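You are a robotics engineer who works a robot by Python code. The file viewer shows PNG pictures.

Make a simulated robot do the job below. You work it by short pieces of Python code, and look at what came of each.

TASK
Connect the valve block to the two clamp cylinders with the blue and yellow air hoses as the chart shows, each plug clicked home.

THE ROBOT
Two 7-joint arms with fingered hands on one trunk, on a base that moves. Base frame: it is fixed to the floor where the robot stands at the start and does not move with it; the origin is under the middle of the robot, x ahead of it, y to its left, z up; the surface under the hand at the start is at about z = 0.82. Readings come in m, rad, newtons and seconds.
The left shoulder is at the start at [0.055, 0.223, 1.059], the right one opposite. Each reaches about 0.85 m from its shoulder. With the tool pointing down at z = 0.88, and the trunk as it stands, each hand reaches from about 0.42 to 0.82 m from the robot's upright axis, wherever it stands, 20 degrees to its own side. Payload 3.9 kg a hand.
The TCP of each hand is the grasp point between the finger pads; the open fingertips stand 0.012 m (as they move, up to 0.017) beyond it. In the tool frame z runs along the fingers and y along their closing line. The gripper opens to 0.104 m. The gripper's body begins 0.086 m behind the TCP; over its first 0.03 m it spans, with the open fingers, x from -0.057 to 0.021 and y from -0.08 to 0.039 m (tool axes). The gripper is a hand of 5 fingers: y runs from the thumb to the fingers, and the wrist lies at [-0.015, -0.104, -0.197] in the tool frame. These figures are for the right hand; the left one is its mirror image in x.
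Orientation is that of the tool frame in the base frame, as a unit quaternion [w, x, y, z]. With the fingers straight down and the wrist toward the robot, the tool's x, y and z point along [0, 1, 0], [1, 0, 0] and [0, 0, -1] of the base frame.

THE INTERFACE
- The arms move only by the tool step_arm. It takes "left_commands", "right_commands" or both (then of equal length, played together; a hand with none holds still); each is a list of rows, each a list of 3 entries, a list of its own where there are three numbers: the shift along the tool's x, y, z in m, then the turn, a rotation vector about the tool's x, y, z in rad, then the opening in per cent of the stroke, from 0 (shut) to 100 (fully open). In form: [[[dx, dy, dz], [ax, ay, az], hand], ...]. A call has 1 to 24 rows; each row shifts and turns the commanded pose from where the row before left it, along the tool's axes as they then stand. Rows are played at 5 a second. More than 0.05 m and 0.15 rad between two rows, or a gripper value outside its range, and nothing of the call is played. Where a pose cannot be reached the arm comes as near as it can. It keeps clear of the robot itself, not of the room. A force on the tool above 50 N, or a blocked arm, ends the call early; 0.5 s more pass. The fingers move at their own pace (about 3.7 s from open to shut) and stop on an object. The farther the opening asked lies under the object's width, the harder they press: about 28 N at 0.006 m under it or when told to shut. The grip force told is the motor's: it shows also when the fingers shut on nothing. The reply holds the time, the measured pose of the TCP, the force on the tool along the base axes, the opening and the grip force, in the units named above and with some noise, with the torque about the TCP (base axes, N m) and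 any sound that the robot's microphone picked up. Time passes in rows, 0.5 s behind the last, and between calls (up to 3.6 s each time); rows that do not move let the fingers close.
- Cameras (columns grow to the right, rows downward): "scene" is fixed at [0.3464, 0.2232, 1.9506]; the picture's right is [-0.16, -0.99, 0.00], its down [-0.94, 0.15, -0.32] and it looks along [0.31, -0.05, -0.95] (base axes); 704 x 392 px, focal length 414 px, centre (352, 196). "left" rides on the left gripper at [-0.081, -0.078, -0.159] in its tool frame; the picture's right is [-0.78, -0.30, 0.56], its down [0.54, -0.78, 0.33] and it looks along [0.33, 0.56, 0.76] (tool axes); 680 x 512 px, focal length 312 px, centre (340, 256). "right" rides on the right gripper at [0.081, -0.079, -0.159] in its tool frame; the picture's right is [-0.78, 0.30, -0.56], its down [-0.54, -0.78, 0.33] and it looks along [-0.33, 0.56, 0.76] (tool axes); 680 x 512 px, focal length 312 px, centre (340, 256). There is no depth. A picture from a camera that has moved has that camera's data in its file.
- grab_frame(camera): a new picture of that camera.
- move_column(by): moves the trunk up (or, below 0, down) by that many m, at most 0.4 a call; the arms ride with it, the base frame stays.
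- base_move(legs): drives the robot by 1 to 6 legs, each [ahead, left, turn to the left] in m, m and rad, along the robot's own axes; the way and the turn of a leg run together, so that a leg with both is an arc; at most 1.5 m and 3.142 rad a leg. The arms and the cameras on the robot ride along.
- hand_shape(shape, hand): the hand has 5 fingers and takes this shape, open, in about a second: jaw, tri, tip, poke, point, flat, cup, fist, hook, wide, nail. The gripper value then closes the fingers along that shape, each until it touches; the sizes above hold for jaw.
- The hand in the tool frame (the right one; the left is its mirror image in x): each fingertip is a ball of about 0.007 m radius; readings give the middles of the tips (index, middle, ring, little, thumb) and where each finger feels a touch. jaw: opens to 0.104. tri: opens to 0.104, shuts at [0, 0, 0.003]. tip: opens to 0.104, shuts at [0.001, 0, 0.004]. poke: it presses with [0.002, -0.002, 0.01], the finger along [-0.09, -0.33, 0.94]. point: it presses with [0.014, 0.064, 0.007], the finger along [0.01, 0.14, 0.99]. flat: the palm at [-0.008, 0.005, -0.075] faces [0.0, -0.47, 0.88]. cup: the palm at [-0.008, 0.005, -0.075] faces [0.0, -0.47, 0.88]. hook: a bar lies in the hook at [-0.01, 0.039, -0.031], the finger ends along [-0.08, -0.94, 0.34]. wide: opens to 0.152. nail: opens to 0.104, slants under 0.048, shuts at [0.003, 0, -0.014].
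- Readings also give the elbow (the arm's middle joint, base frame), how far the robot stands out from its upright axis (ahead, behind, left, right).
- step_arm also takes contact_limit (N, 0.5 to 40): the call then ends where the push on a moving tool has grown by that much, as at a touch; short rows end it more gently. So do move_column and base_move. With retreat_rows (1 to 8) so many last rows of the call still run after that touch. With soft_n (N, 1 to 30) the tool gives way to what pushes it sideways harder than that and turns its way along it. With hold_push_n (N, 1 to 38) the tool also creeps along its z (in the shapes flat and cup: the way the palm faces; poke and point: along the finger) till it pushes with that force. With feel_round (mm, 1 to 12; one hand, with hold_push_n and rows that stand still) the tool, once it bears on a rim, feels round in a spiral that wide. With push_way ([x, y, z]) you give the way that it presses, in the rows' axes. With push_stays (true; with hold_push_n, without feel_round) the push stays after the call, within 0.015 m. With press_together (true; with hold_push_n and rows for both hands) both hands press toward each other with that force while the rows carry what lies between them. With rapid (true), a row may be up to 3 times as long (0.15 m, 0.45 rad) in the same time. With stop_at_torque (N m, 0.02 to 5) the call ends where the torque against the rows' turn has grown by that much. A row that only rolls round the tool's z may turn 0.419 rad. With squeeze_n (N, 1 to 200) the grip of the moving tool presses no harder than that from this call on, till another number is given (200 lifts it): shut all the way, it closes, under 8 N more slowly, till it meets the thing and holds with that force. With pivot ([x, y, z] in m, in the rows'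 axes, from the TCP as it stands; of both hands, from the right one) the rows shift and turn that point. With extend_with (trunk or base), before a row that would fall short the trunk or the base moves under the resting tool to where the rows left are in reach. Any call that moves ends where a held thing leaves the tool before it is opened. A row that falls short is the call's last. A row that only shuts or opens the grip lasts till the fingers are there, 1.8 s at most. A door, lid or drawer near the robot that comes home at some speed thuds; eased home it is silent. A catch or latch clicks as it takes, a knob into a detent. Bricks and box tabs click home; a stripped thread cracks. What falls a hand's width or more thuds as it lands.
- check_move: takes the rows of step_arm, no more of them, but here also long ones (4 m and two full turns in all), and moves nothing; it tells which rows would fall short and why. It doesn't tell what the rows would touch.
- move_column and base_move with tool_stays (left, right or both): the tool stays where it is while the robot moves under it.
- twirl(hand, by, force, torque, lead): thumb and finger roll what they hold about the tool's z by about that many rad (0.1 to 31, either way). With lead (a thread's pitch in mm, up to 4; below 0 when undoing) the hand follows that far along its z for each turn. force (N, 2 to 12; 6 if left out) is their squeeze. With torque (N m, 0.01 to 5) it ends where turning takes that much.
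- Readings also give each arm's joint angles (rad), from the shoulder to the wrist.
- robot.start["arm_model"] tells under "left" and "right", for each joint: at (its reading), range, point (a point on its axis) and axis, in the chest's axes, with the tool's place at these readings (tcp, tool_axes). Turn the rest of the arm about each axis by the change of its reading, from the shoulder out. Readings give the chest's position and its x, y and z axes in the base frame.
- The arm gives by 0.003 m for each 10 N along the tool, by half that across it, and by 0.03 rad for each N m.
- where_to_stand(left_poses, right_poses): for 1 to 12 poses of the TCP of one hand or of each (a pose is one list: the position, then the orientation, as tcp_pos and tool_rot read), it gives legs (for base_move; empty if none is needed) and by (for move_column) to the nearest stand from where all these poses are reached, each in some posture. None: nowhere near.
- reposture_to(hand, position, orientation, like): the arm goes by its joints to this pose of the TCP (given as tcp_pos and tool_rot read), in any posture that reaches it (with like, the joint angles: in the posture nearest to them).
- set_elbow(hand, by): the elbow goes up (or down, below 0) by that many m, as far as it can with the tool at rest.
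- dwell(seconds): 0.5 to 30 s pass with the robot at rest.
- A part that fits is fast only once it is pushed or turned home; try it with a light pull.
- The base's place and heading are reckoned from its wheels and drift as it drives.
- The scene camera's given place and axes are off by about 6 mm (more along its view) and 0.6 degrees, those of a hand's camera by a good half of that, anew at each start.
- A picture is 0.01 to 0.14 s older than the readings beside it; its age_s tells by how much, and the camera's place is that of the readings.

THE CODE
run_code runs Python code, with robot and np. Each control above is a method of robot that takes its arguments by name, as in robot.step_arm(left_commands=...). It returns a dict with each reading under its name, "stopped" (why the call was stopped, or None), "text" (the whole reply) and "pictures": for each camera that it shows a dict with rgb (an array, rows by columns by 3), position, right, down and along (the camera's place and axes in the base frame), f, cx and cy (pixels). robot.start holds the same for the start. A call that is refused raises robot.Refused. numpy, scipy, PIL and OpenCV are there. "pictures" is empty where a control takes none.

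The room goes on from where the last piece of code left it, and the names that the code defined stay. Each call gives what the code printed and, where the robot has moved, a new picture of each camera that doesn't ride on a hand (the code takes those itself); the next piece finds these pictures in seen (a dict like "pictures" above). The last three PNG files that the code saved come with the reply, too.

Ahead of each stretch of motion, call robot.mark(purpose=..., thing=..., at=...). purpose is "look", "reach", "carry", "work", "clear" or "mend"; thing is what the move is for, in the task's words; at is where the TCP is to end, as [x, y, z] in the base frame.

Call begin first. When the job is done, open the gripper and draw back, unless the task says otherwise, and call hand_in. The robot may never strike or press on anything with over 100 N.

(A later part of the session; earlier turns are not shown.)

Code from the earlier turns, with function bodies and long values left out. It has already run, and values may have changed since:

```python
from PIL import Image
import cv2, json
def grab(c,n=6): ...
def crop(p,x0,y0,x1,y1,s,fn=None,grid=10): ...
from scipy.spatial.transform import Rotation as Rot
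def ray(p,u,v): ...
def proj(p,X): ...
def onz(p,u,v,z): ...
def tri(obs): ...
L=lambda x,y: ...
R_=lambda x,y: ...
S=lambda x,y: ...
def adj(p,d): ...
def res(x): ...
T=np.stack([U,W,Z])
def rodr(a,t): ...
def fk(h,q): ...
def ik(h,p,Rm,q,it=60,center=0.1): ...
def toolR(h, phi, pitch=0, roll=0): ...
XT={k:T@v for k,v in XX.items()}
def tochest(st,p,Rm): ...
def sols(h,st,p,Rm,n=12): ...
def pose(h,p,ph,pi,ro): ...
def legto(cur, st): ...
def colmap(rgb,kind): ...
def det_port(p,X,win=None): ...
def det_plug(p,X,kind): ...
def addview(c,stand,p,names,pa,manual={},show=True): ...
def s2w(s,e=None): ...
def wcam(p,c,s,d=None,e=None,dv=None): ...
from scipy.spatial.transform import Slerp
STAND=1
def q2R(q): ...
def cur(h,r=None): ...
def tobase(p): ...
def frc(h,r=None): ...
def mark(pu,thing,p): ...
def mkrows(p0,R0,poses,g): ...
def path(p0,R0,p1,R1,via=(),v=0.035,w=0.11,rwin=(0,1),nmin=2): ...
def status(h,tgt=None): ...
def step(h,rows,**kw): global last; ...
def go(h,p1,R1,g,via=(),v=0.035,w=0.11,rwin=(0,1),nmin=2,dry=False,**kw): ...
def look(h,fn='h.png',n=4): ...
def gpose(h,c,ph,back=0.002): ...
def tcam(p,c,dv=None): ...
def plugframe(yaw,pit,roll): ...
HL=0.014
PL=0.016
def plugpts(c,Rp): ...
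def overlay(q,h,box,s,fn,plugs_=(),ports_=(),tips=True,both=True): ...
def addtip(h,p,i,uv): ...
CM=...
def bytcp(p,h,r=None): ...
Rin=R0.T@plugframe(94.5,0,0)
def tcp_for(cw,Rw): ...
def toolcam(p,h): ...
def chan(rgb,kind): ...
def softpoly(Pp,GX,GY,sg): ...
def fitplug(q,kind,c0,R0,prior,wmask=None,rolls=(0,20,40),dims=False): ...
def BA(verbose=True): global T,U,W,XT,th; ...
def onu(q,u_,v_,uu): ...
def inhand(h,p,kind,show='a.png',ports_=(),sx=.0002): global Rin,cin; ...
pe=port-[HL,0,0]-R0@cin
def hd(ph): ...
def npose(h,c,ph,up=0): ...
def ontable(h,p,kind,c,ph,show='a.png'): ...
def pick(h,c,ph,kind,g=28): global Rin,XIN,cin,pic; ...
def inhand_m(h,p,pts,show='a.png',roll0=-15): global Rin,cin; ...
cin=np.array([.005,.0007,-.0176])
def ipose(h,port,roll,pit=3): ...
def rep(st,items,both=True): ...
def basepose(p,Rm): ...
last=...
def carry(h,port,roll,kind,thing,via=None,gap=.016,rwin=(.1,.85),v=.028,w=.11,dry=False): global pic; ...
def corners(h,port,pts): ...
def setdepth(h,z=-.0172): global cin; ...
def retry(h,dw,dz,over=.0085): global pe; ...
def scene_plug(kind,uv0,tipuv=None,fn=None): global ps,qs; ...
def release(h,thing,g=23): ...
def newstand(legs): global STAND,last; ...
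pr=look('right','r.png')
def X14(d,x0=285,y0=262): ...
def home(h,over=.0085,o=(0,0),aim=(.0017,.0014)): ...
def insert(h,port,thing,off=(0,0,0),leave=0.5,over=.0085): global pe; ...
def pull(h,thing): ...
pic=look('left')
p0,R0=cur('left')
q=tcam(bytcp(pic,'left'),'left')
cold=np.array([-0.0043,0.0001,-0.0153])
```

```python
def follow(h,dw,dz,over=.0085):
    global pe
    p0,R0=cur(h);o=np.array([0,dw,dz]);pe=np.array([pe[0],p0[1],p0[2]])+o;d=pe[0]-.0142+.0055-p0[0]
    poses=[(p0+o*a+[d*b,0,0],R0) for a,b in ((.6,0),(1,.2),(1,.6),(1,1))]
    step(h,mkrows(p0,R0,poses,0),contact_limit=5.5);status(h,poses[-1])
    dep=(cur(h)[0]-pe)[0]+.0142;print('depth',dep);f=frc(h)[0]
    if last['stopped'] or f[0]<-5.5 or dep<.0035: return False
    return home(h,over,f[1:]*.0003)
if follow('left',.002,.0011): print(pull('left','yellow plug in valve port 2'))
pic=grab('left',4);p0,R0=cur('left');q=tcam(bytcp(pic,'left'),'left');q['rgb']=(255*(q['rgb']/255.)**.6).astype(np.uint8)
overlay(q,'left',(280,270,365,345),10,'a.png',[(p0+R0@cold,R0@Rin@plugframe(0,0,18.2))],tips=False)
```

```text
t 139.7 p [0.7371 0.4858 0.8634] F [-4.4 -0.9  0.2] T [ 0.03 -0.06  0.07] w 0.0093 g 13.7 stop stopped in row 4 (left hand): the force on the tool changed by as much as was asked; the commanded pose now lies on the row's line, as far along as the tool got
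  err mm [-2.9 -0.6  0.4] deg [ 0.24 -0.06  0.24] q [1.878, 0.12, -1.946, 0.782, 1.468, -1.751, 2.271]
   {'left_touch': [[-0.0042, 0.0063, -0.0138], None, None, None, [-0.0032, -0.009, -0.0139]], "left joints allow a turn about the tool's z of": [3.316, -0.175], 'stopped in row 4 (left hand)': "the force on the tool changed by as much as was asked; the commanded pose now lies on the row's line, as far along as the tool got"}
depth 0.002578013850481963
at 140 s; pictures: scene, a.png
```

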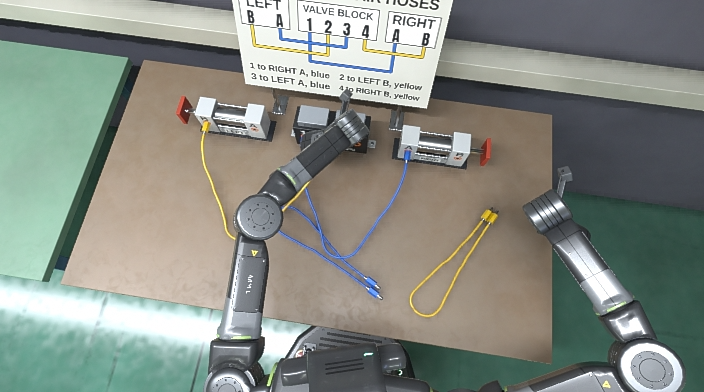

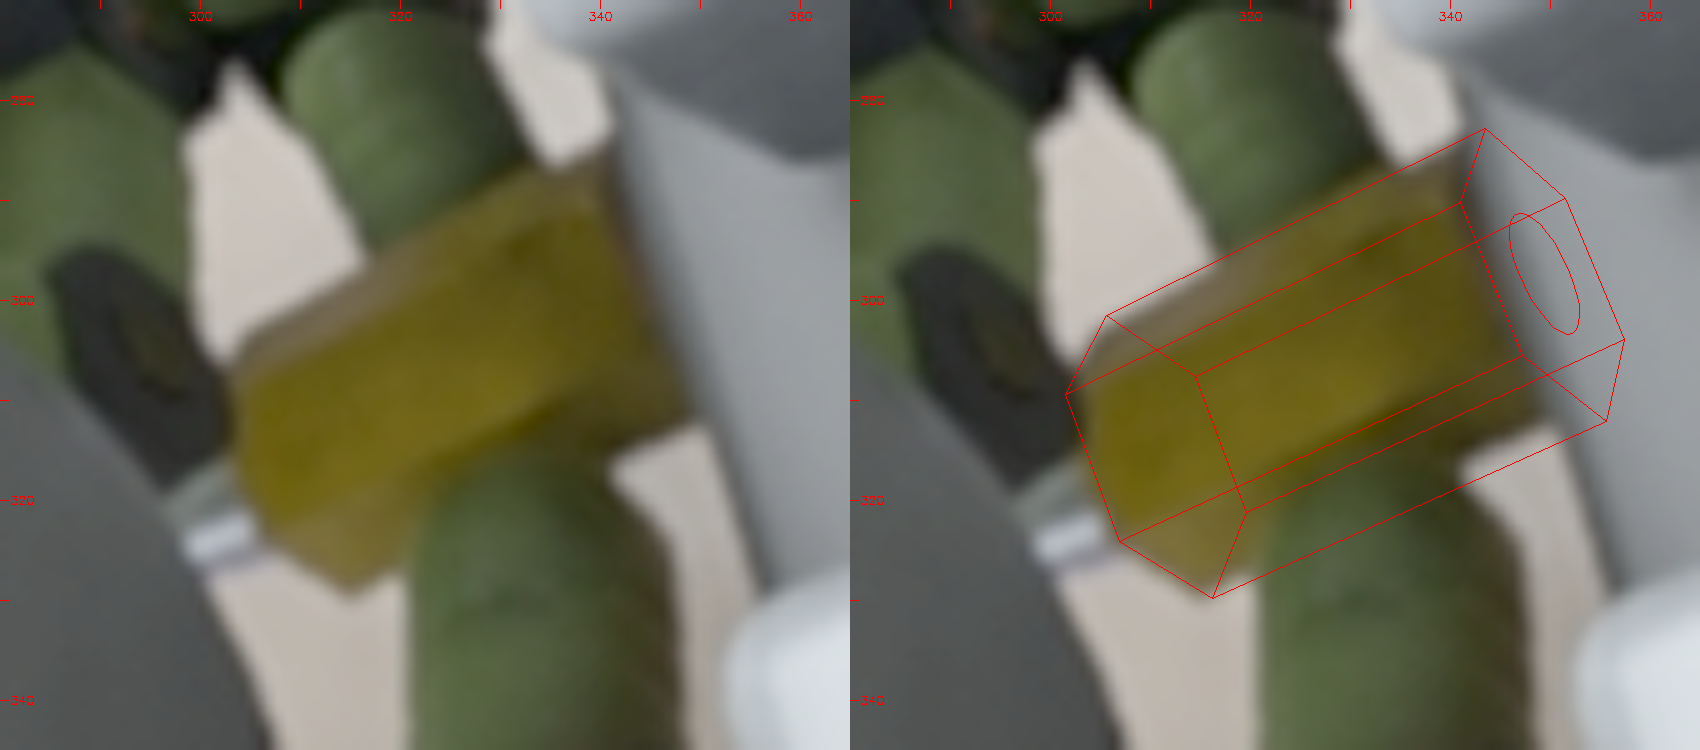

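```python
q=tcam(bytcp(pic,'left'),'left')
def boxov(q,box,s,segs,plugs_):
    x0,y0,x1,y1=box;im=crop(q,*box,s);px=lambda X:np.round((proj(q,np.array(X))-[x0,y0])*s-.5).astype(np.int32)
    cv2.polylines(im,[px(sg) for sg in segs],True,(255,0,0),1)
    for c_,Rp in plugs_:
        f,b=plugpts(c_,Rp);cv2.polylines(im,[px(f),px(b)]+[px([u,v]) for u,v in zip(f,b)],True,(255,0,0),1)
    return im
def capsegs(P_): return [[P_+[0,-.023,.038],P_+[0,.023,.038],P_+[.059,.023,.038],P_+[.059,-.023,.038]],[P_+[0,-.023,.038],P_+[0,-.023,-.052]]]
a=boxov(q,(225,0,365,110),8,capsegs(XT['LA']),[(XT['LB']-[.0148,0,0],plugframe(0,0,6))])
b=boxov(q,(270,200,370,310),8,[[XT['1']+[0,.028,.043],XT['4']+[0,-.028,.043]]],[(XT['1']-[.0148,0,0],plugframe(0,0,8)),(XT['2']-[.029,0,0],plugframe(0,0,13))])
Image.fromarray(np.hstack([a,b])).save('a.png')
```

```text
at 140 s; pictures: a.png
```

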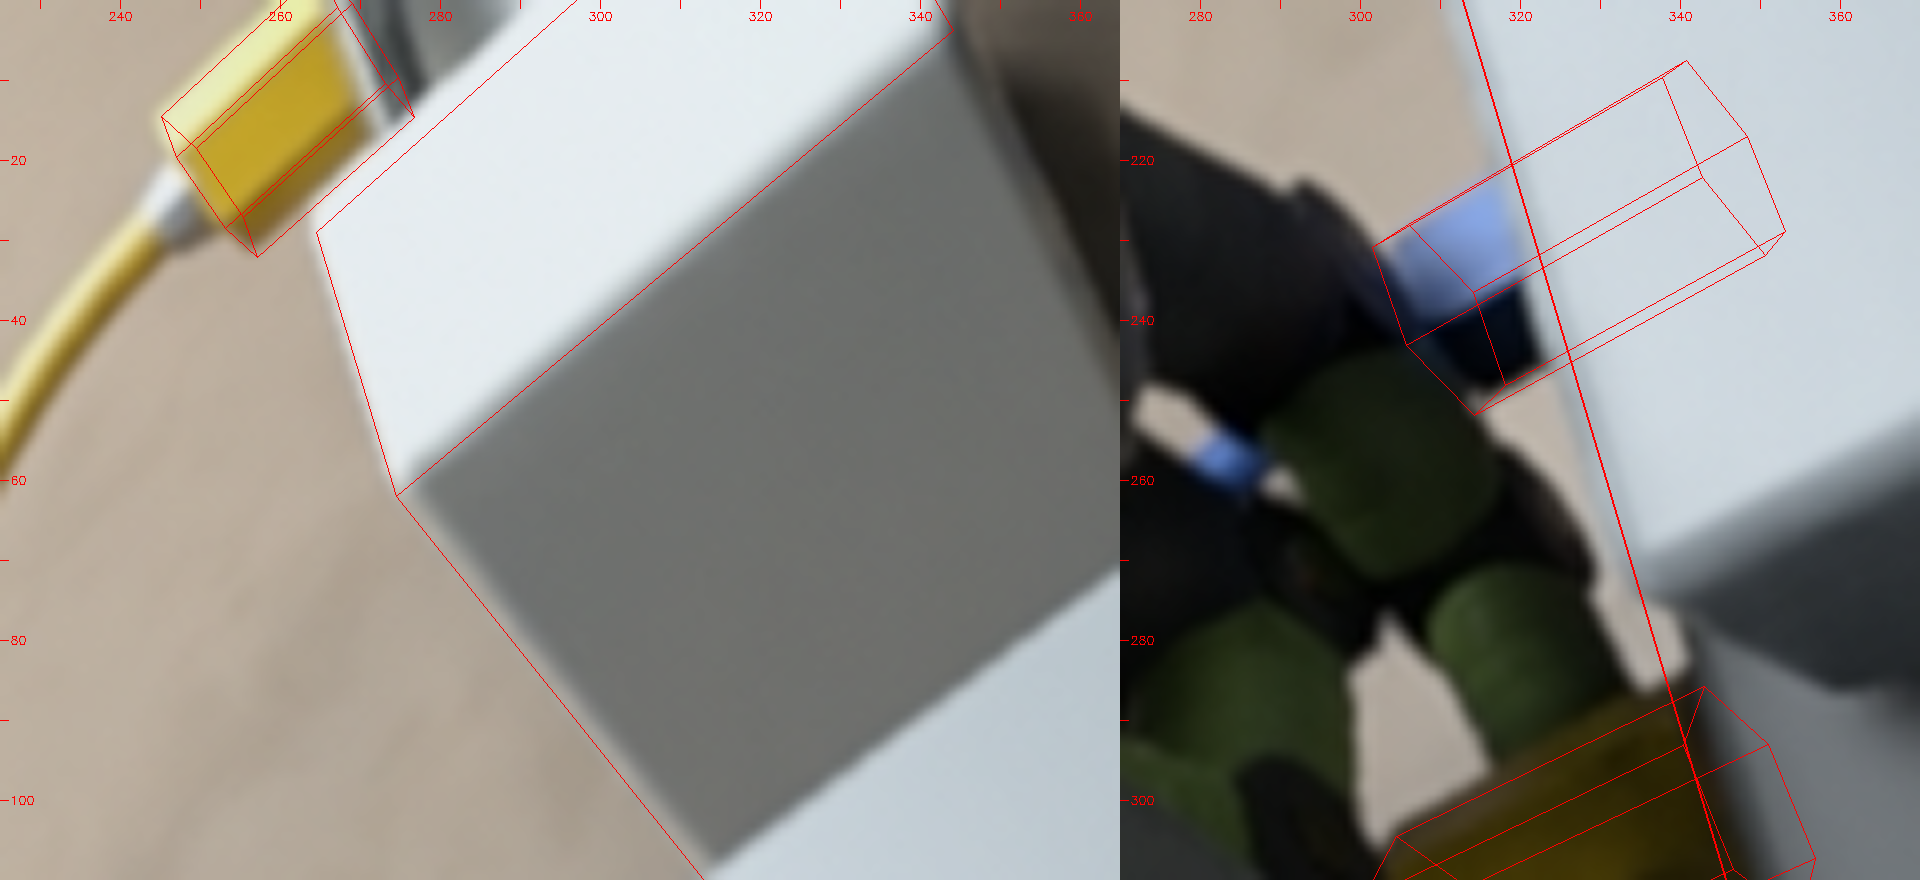

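```python
p0,R0=cur('left')
step('left',mkrows(p0,R0,[(p0+[-.004,0,-.0005],R0),(p0+[-.0075,0,-.0025],R0)],0));status('left')
pic=grab('left',6);q=tcam(bytcp(pic,'left'),'left');q['rgb']=(255*(q['rgb']/255.)**.7).astype(np.uint8)
p0,R0=cur('left');cc=p0+R0@cin
b=boxov(q,(285,200,385,342),10,[[XT['1']+[0,.028,.043],XT['4']+[0,-.028,.043]]],[(XT['1']-[.0142,0,0],plugframe(0,0,8)),(np.array([cc[0],*XT['2'][1:]]),plugframe(0,0,13))])
Image.fromarray(b).save('a.png');crop(q,285,262,395,342,14,'b.png');print(cc,XT['2'])
```

```text
t 140.5 p [0.7299 0.4859 0.8611] F [0.2 1.6 0.3] T [ 0.02 -0.03 -0.01] w 0.0093 g 14.3 stop None
   {'left_touch': [[-0.0038, 0.0065, -0.0138], None, None, None, [-0.0029, -0.009, -0.0138]], "left joints allow a turn about the tool's z of": [3.491, -0.349]}
[0.7349 0.4861 0.8801] [0.769  0.4853 0.8804]
at 141 s; pictures: scene, a.png, b.png
```

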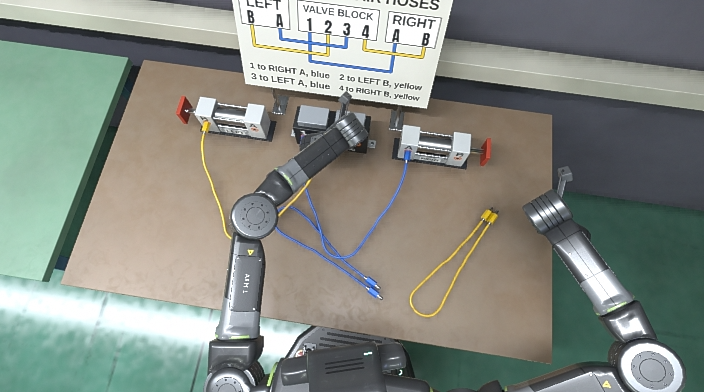

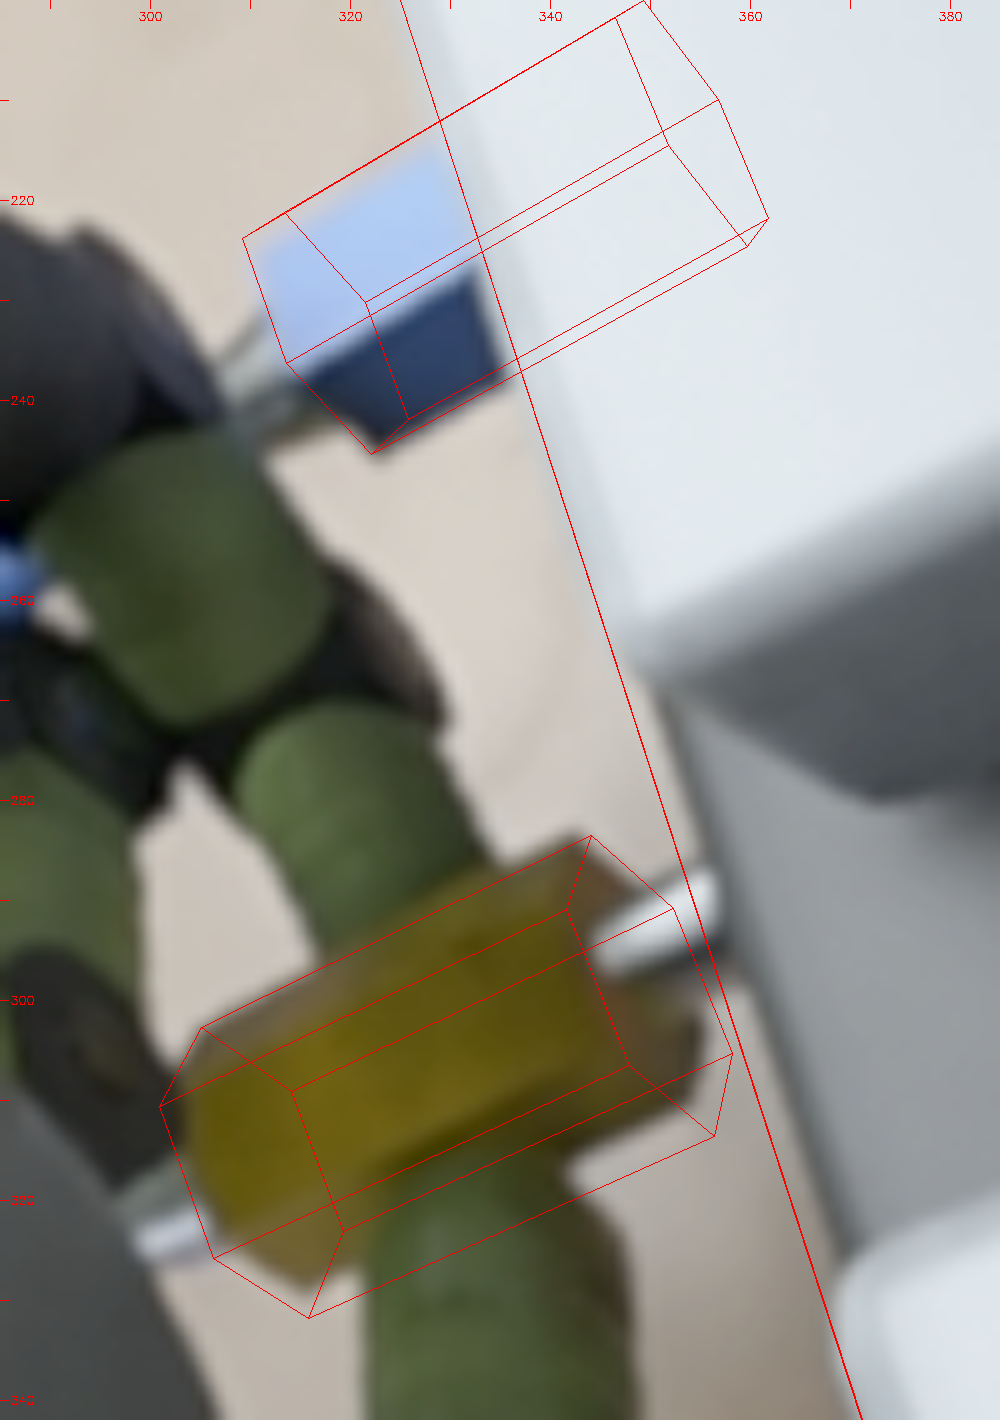

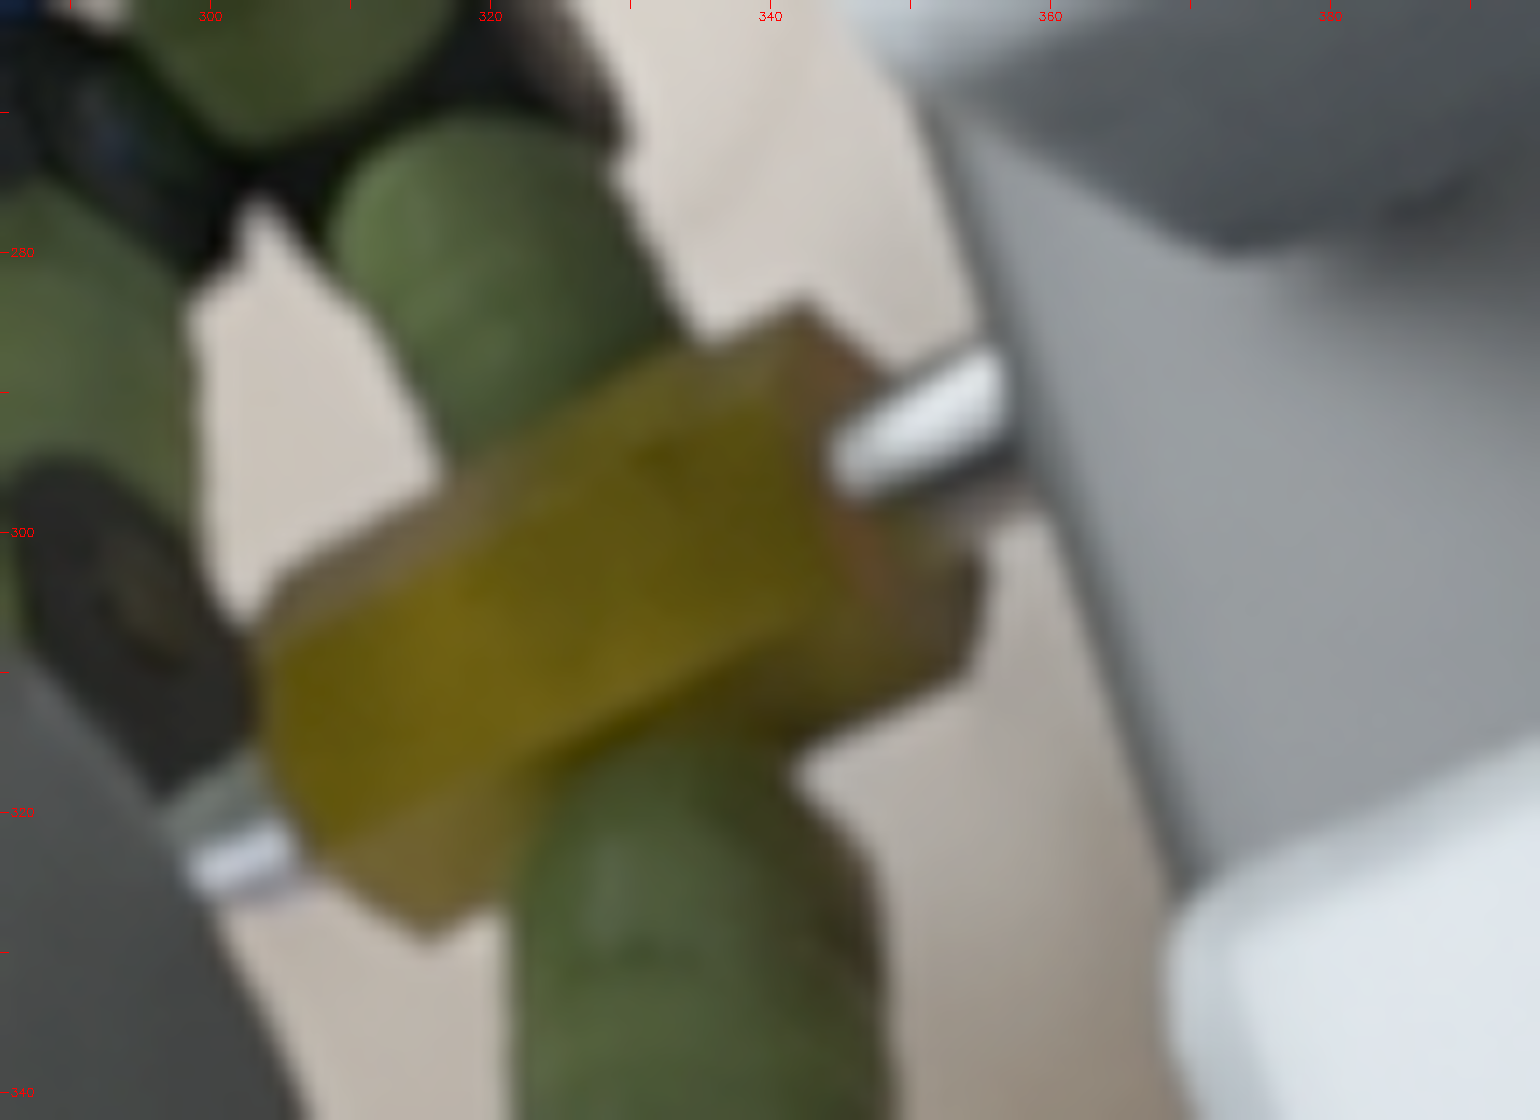

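```python
pe=pe+[.0013,0,0]
def follow(h,dw,dz,over=.0085,lim=6):
    global pe
    p0,R0=cur(h);o=np.array([0,dw,dz]);pe=np.array([pe[0],p0[1],p0[2]])+o;d=pe[0]-.0142+.006-p0[0];n=max(3,int(np.ceil(d/.002)))
    poses=[(p0+o*min(1,i/2)+[d*i/n,0,0],R0) for i in range(1,n+1)]
    step(h,mkrows(p0,R0,poses,0),contact_limit=lim);status(h,poses[-1])
    dep=(cur(h)[0]-pe)[0]+.0142;print('depth',dep);f=frc(h)[0]
    if f[0]<-5.5 or dep<.0035: return False
    return home(h,over,f[1:]*.0003)
if follow('left',-.0007,.0003): print(pull('left','yellow plug in valve port 2'))
pic=grab('left',6);q=tcam(bytcp(pic,'left'),'left');q['rgb']=(255*(q['rgb']/255.)**.7).astype(np.uint8)
p0,R0=cur('left');cc=p0+R0@cin
b=boxov(q,(275,200,385,342),9,[[XT['1']+[0,.028,.043],XT['4']+[0,-.028,.043]]],[(XT['1']-[.0142,0,0],plugframe(0,0,8)),(np.array([cc[0],*XT['2'][1:]]),plugframe(0,0,13))])
Image.fromarray(b).save('a.png')
```

```text
t 142.6 p [0.7358 0.4825 0.861 ] F [-2.2 -0.9 -0.4] T [-0.   -0.05  0.02] w 0.0094 g 13.7 stop stopped in row 6 (left hand): the force on the tool changed by as much as was asked; the commanded pose now lies on the row's line, as far along as the tool got
  err mm [-6.  -2.7 -0.4] deg [-0.11 -0.02 -0.  ] q [1.873, 0.122, -1.937, 0.787, 1.459, -1.752, 2.274]
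   {'left_touch': [[-0.0028, 0.007, -0.0132], None, None, None, [-0.0036, -0.009, -0.0143]], "left joints allow a turn about the tool's z of": [3.316, -0.175], 'stopped in row 6 (left hand)': "the force on the tool changed by as much as was asked; the commanded pose now lies on the row's line, as far along as the tool got"}
depth -1.7611113357508118e-05
at 143 s; pictures: scene, a.png
```

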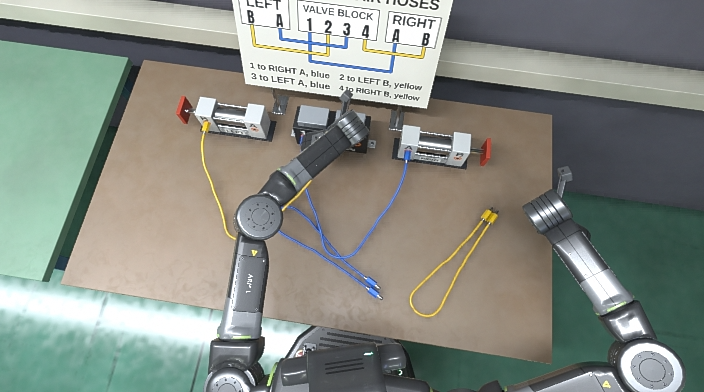

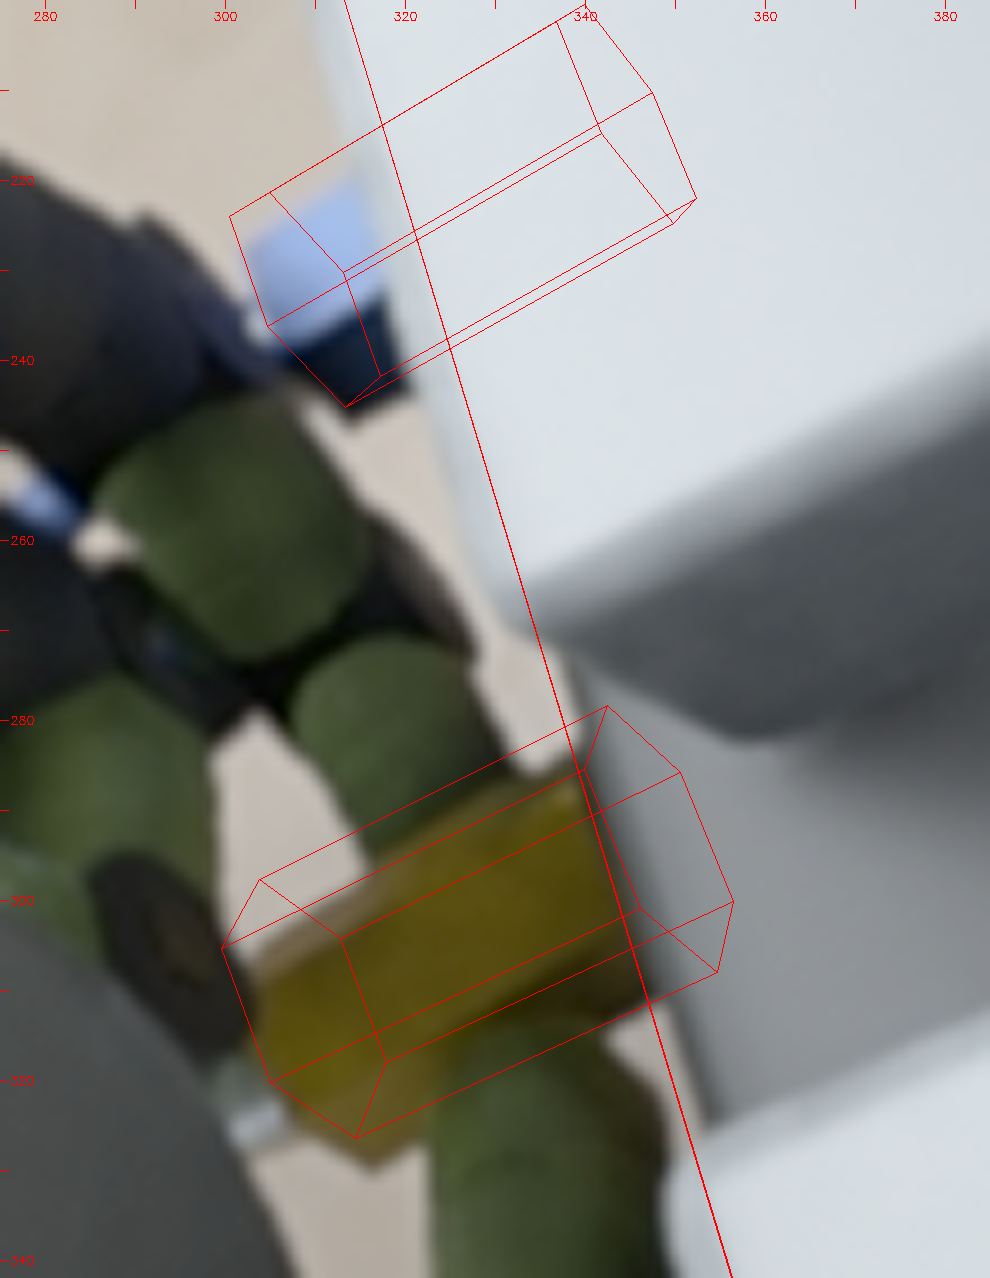

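```python
def lineview(h,port,refs,fn='a.png',box=(285,200,385,342)):
    global pic
    pic=grab(h,6);q=tcam(bytcp(pic,h),h);q['rgb']=(255*(q['rgb']/255.)**.7).astype(np.uint8)
    p0,R0=cur(h);cc=p0+R0@cin
    b=boxov(q,box,9,[[XT['1']+[0,.028,.043],XT['4']+[0,-.028,.043]]],[(XT[k]-[.0142,0,0],plugframe(0,0,r_)) for k,r_ in refs]+[(np.array([cc[0],*XT[port][1:]]),plugframe(0,0,13))])
    Image.fromarray(b).save(fn)
    Rt=np.stack([pic['right'],pic['down'],pic['along']],1)@np.stack([CM[h]['right'],CM[h]['down'],CM[h]['along']],1).T
    Rz,t=s2w(STAND);print('tcp by camera',T@(Rz@(pic['position']-Rt@CM[h]['position'])+t),'reading',p0)
p0,R0=cur('left')
step('left',mkrows(p0,R0,[(p0+[-.004,0,.0005],R0),(p0+[-.007,-.0005,.002],R0),(p0+[-.004,-.0009,.0026],R0)],0));status('left')
lineview('left','2',[('1',8)])
```

```text
t 143.6 p [0.7322 0.4837 0.8645] F [ 0.3  0.4 -0.2] T [-0.02 -0.02 -0.03] w 0.0094 g 14.1 stop None
   {'left_touch': [[-0.0035, 0.007, -0.014], None, None, None, [-0.0038, -0.0087, -0.0138]], "left joints allow a turn about the tool's z of": [3.316, -0.349]}
tcp by camera [0.7323 0.4847 0.8641] reading [0.7322 0.4837 0.8645]
at 144 s; pictures: scene, a.png
```

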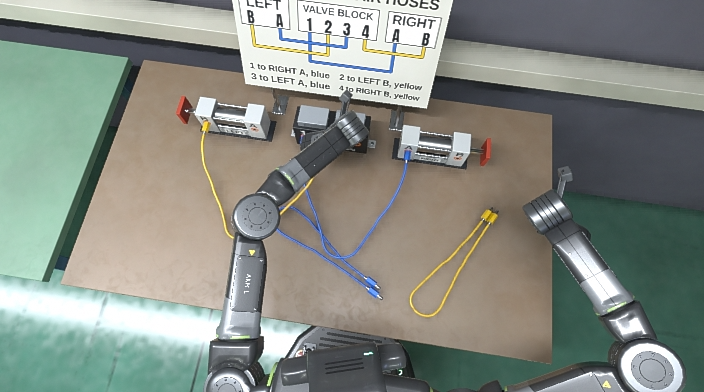

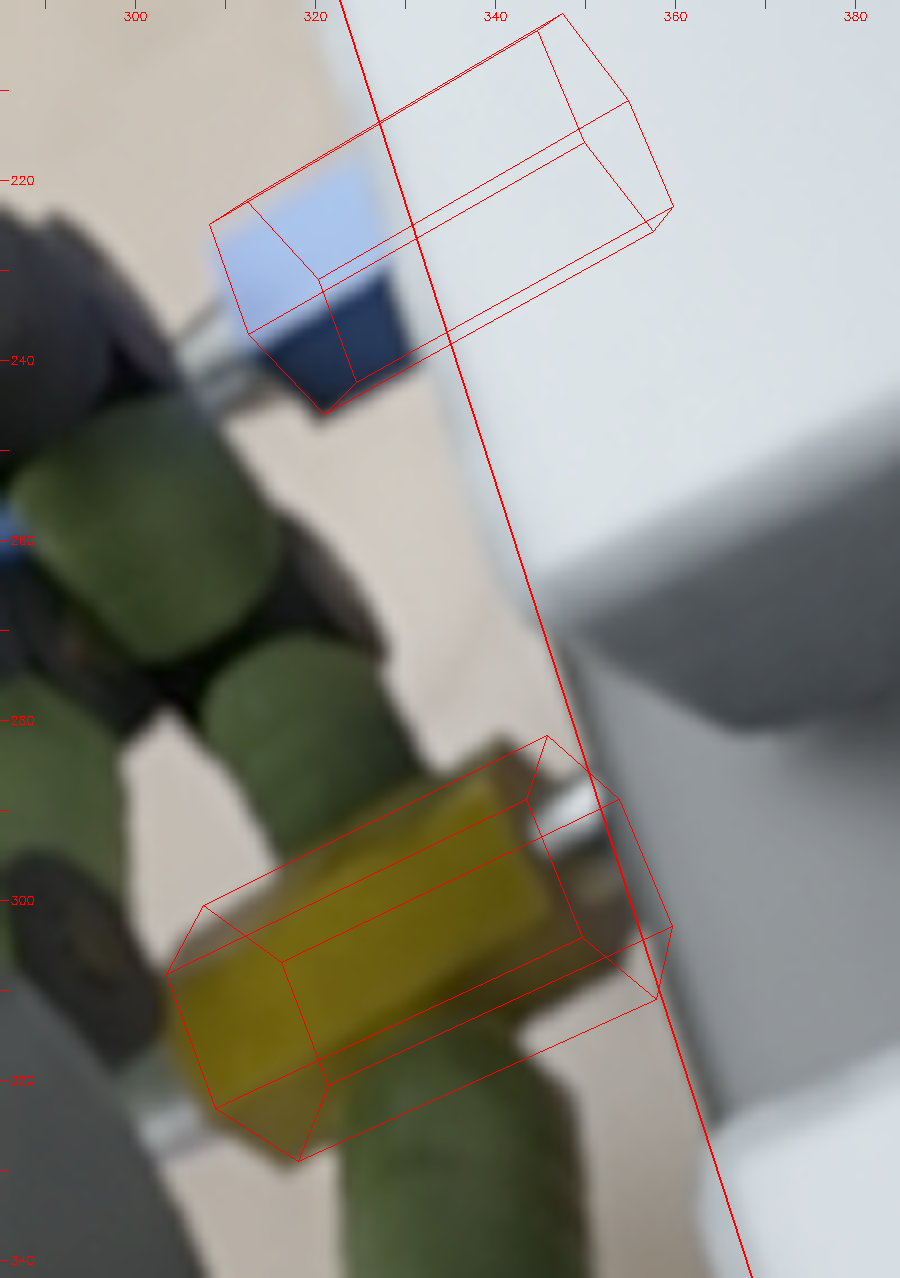

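```python
XIN=.0045
inhand_m('left',pic,dict(A=(340.6,281.4),B=(339.2,287.8),C=(345.9,302.2),D=(354.8,307.6),E=(356.4,300),a=(305.7,303.3),b=(303.1,310),c=(308.7,324.7),d=(316.9,330.8)),'b.png')
setdepth('left',-.0163)
def insert(h,port,thing,off=(0,0,0),leave=0.0,over=.0085,lim=4):
    global pe
    P_=XT[port]+off;p0,R0=cur(h);ax=R0@Rin[:,0];tg=plugframe(0,leave,0)[:,0]
    R1=Rot.from_rotvec(np.cross(ax,tg)).as_matrix()@R0;c0=p0+R0@cin
    pe=P_-[.0158,0,0]-R1@cin;mark('work',thing,pe)
    sl=Slerp([0,1],Rot.from_matrix([R0,R1]));ca=P_-[HL+PL+.004,0,0];poses=[]
    for a,b in [(.25,.5),(.65,.9),(1,1)]:
        Rm=sl(b).as_matrix();poses.append((c0+(ca-c0)*[a,b,b]-Rm@cin,Rm))
    poses+=[(P_-[HL+PL-d_,0,0]-R1@cin,R1) for d_ in (-.002,0,.002,.0035,.005)]
    step(h,mkrows(p0,R0,poses,0),contact_limit=lim);status(h,poses[-1])
    dep=(cur(h)[0]-pe)[0]+.0142;print('depth',dep);f=frc(h)[0]
    if f[0]<-5 or dep<.003: return False
    return home(h,over,f[1:]*.0003)
if insert('left','2','yellow air hose plug into valve port 2',(0,-.0006,0)): print(pull('left','yellow plug in valve port 2'))
lineview('left','2',[('1',8)],box=(275,200,385,342))
```

```text
cin [-0.0045  0.0006 -0.0155] ypr [-0.1 -0.9 18. ] sd [0.4 0.3 0.6 0.5 0.8 1. ] cost 19.0
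  centre [0.7356 0.486  0.8802] tip [0.7654 0.4885 0.8815] yaw,pitch [4.8 2.6]
cin [-0.0049  0.0002 -0.0163]
t 146.0 p [0.7369 0.4825 0.8643] F [-1.  -1.3 -0.3] T [ 0.   -0.04 -0.01] w 0.0093 g 13.6 stop stopped in row 8 (left hand): the force on the tool changed by as much as was asked; the commanded pose now lies on the row's line, as far along as the tool got
  err mm [-2.5 -0.5  0.2] deg [-0.15 -0.27  0.19] q [1.873, 0.12, -1.925, 0.773, 1.447, -1.751, 2.173]
   {'left_touch': [[-0.0023, 0.0071, -0.0137], None, None, None, [-0.002, -0.0096, -0.0143]], "left joints allow a turn about the tool's z of": [3.142, -0.175], 'stopped in row 8 (left hand)': "the force on the tool changed by as much as was asked; the commanded pose now lies on the row's line, as far along as the tool got"}
depth 0.0024962182118293368
tcp by camera [0.7361 0.4832 0.8632] reading [0.7369 0.4825 0.8643]
at 146 s; pictures: scene, b.png, a.png
```

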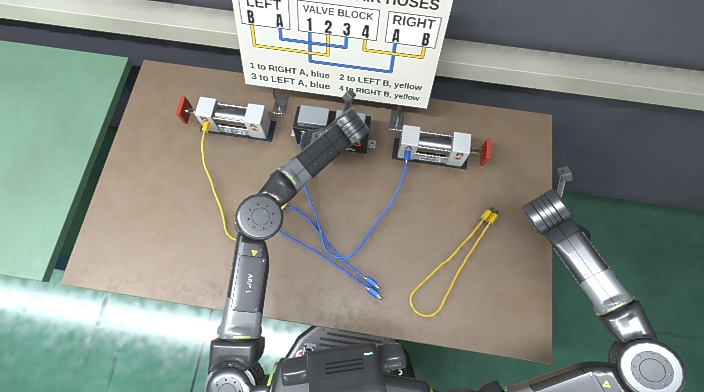

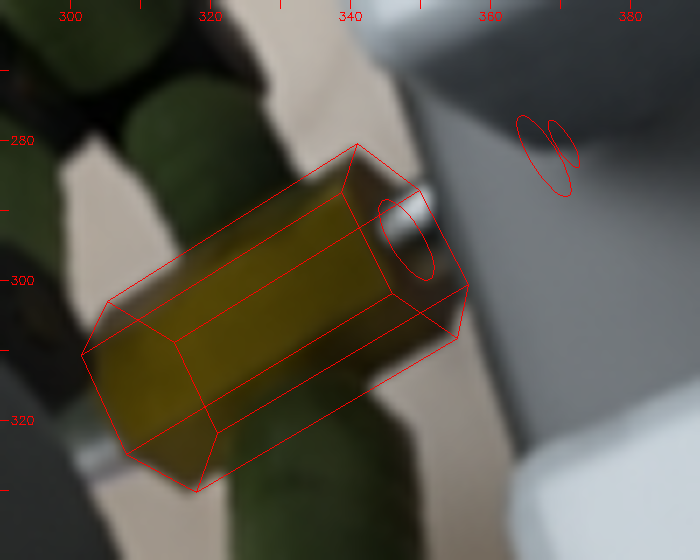

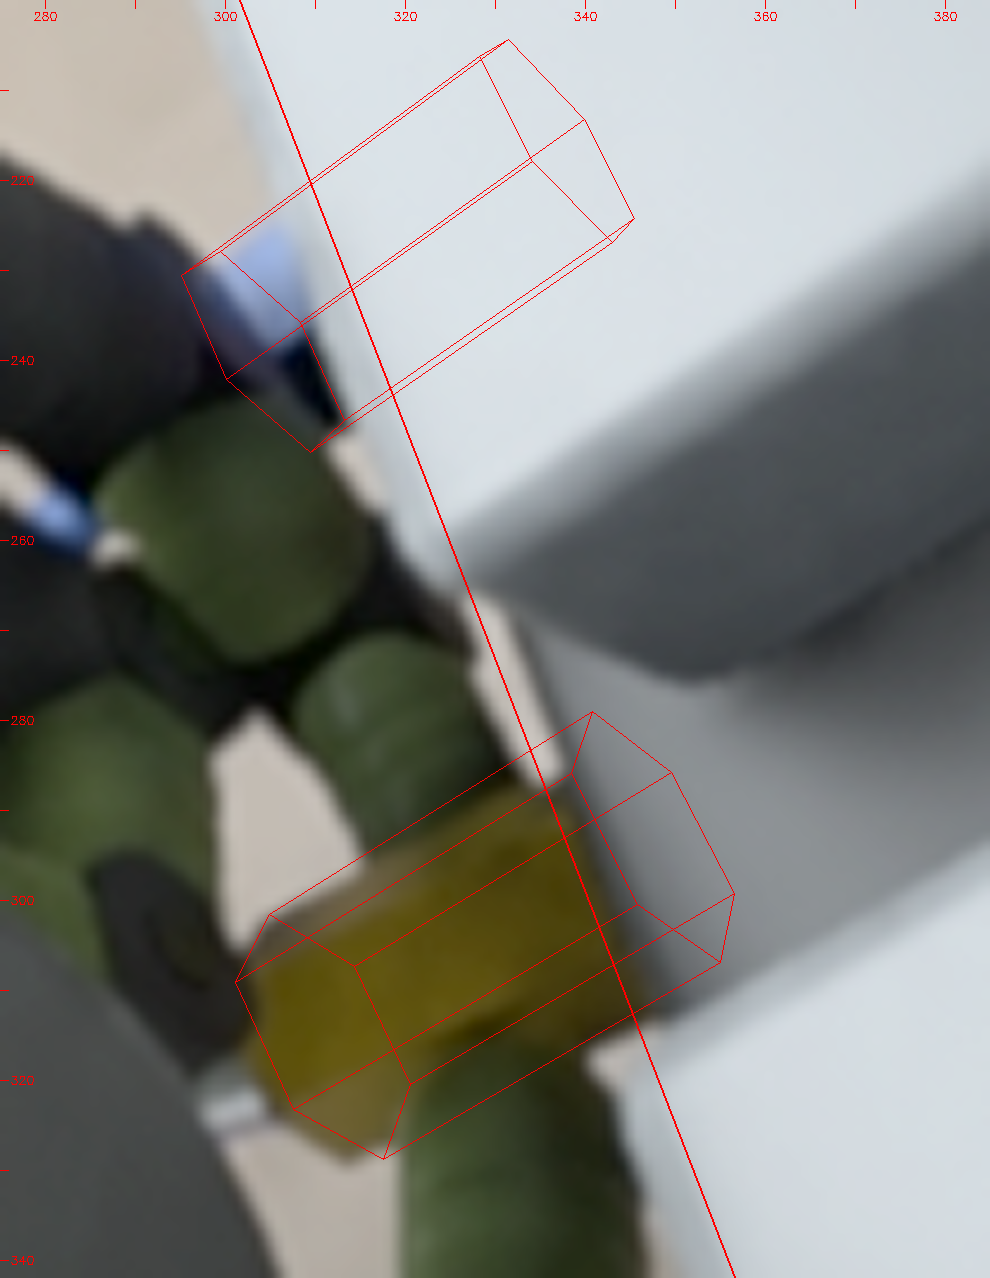

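```python
def camat(h,p,Rm):
    q=toolcam(pic,h);o=dict(q);o['position']=p+Rm@q['position']
    for k in ['right','down','along']: o[k]=Rm@q[k]
    return o
for p_,hd_,pi_,ro_ in [((.62,.22,.90),0,6,65),((.62,.24,.90),15,6,60),((.63,.26,.90),20,6,65),((.63,.15,.90),15,6,65)]:
    Rm=toolR('right',hd_,pi_,ro_);q=camat('right',np.array(p_),Rm)
    print(q['position'],np.round(proj(q,np.array([XT['2'],XT['2']+[0,0,.01],XT['2']-[.04,0,0],XT['3'],XT['LA']]))).tolist())
    go('right',p_,Rm,30,v=.04,dry=True)
```

```text
[0.6839 0.1021 1.0425] [[60.0, 394.0], [51.0, 404.0], [102.0, 410.0], [66.0, 368.0], [42.0, 467.0]]
13 every row is in reach
right fingertips at the last pose, as now bent (base frame): [[0.637, -0.013, 0.886], [0.617, -0.025, 0.924], [0.6, -0.024, 0.929], [0.587, -0.025, 0.932], [0.643, 0.005, 0.929]]
[0.7089 0.155  1.0522] [[-29.0, 345.0], [-43.0, 355.0], [24.0, 373.0], [-4.0, 311.0], [-101.0, 442.0]]
13 every row is in reach
right fingertips at the last pose, as now bent (base frame): [[0.649, 0.003, 0.888], [0.633, -0.01, 0.927], [0.616, -0.012, 0.933], [0.605, -0.016, 0.937], [0.65, 0.026, 0.929]]
[0.7303 0.171  1.0425] [[-6.0, 302.0], [-20.0, 311.0], [45.0, 333.0], [22.0, 272.0], [-83.0, 385.0]]
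14 every row is in reach
right fingertips at the last pose, as now bent (base frame): [[0.667, 0.02, 0.886], [0.653, 0.002, 0.923], [0.636, -0.002, 0.929], [0.625, -0.007, 0.932], [0.666, 0.039, 0.928]]
[0.7222 0.0526 1.0425] [[-23.0, 376.0], [-35.0, 385.0], [21.0, 397.0], [-8.0, 354.0], [-69.0, 438.0]]
13 every row is in reach
right fingertips at the last pose, as now bent (base frame): [[0.629, -0.084, 0.886], [0.614, -0.1, 0.924], [0.597, -0.103, 0.929], [0.585, -0.107, 0.932], [0.63, -0.065, 0.929]]
at 146 s; pictures: scene
```

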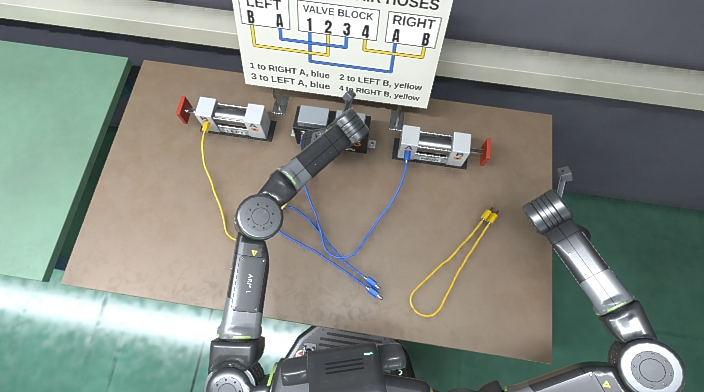

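```python
p1=np.array([.625,.24,.905]);R1=toolR('right',-2,6,68)
mark('look','yellow plug at valve port 2',p1)
go('right',p1,R1,30,v=.04)
def sideview(port,fn='a.png',rad=45,s=12):
    global pr,qr
    pr=grab('right',8);qr=tcam(bytcp(pr,'right'),'right');qr['rgb']=(255*(qr['rgb']/255.)**.75).astype(np.uint8)
    u_,v_=proj(qr,XT[port]-[.02,0,0]).astype(int);x0=max(0,u_-rad-10);y1=min(512,v_+rad)
    crop(qr,x0,y1-2*rad-20,x0+2*rad+30,y1,s,fn);print('origin',x0,y1-2*rad-20,s,{k:np.round(proj(qr,XT[k]),1) for k in ('2','3','4','LA')})
sideview('2');look('right','r.png');
```

```text
t 149.7 p [0.6253 0.2395 0.9055] F [-0.8  0.2 -0.4] T [-0.05 -0.03 -0.01] w 0.0319 g 0.1 stop None
  err mm [ 0.3 -0.5  0.5] deg [-0.29  0.07 -0.26] q [1.932, 0.752, -1.805, 1.686, -1.157, 0.986, -0.628]
   {'left_touch': [[-0.0024, 0.007, -0.0141], None, None, None, [-0.0028, -0.0093, -0.0136]], "right joints allow a turn about the tool's z of": [4.189, -4.189]}
origin 57 319 12 {'2': array([ 92., 377.]), '3': array([ 96.9, 351.2]), '4': array([102.7, 320.1]), 'LA': array([ 78.8, 446.4])}
at 150 s; pictures: scene, a.png, r.png
```

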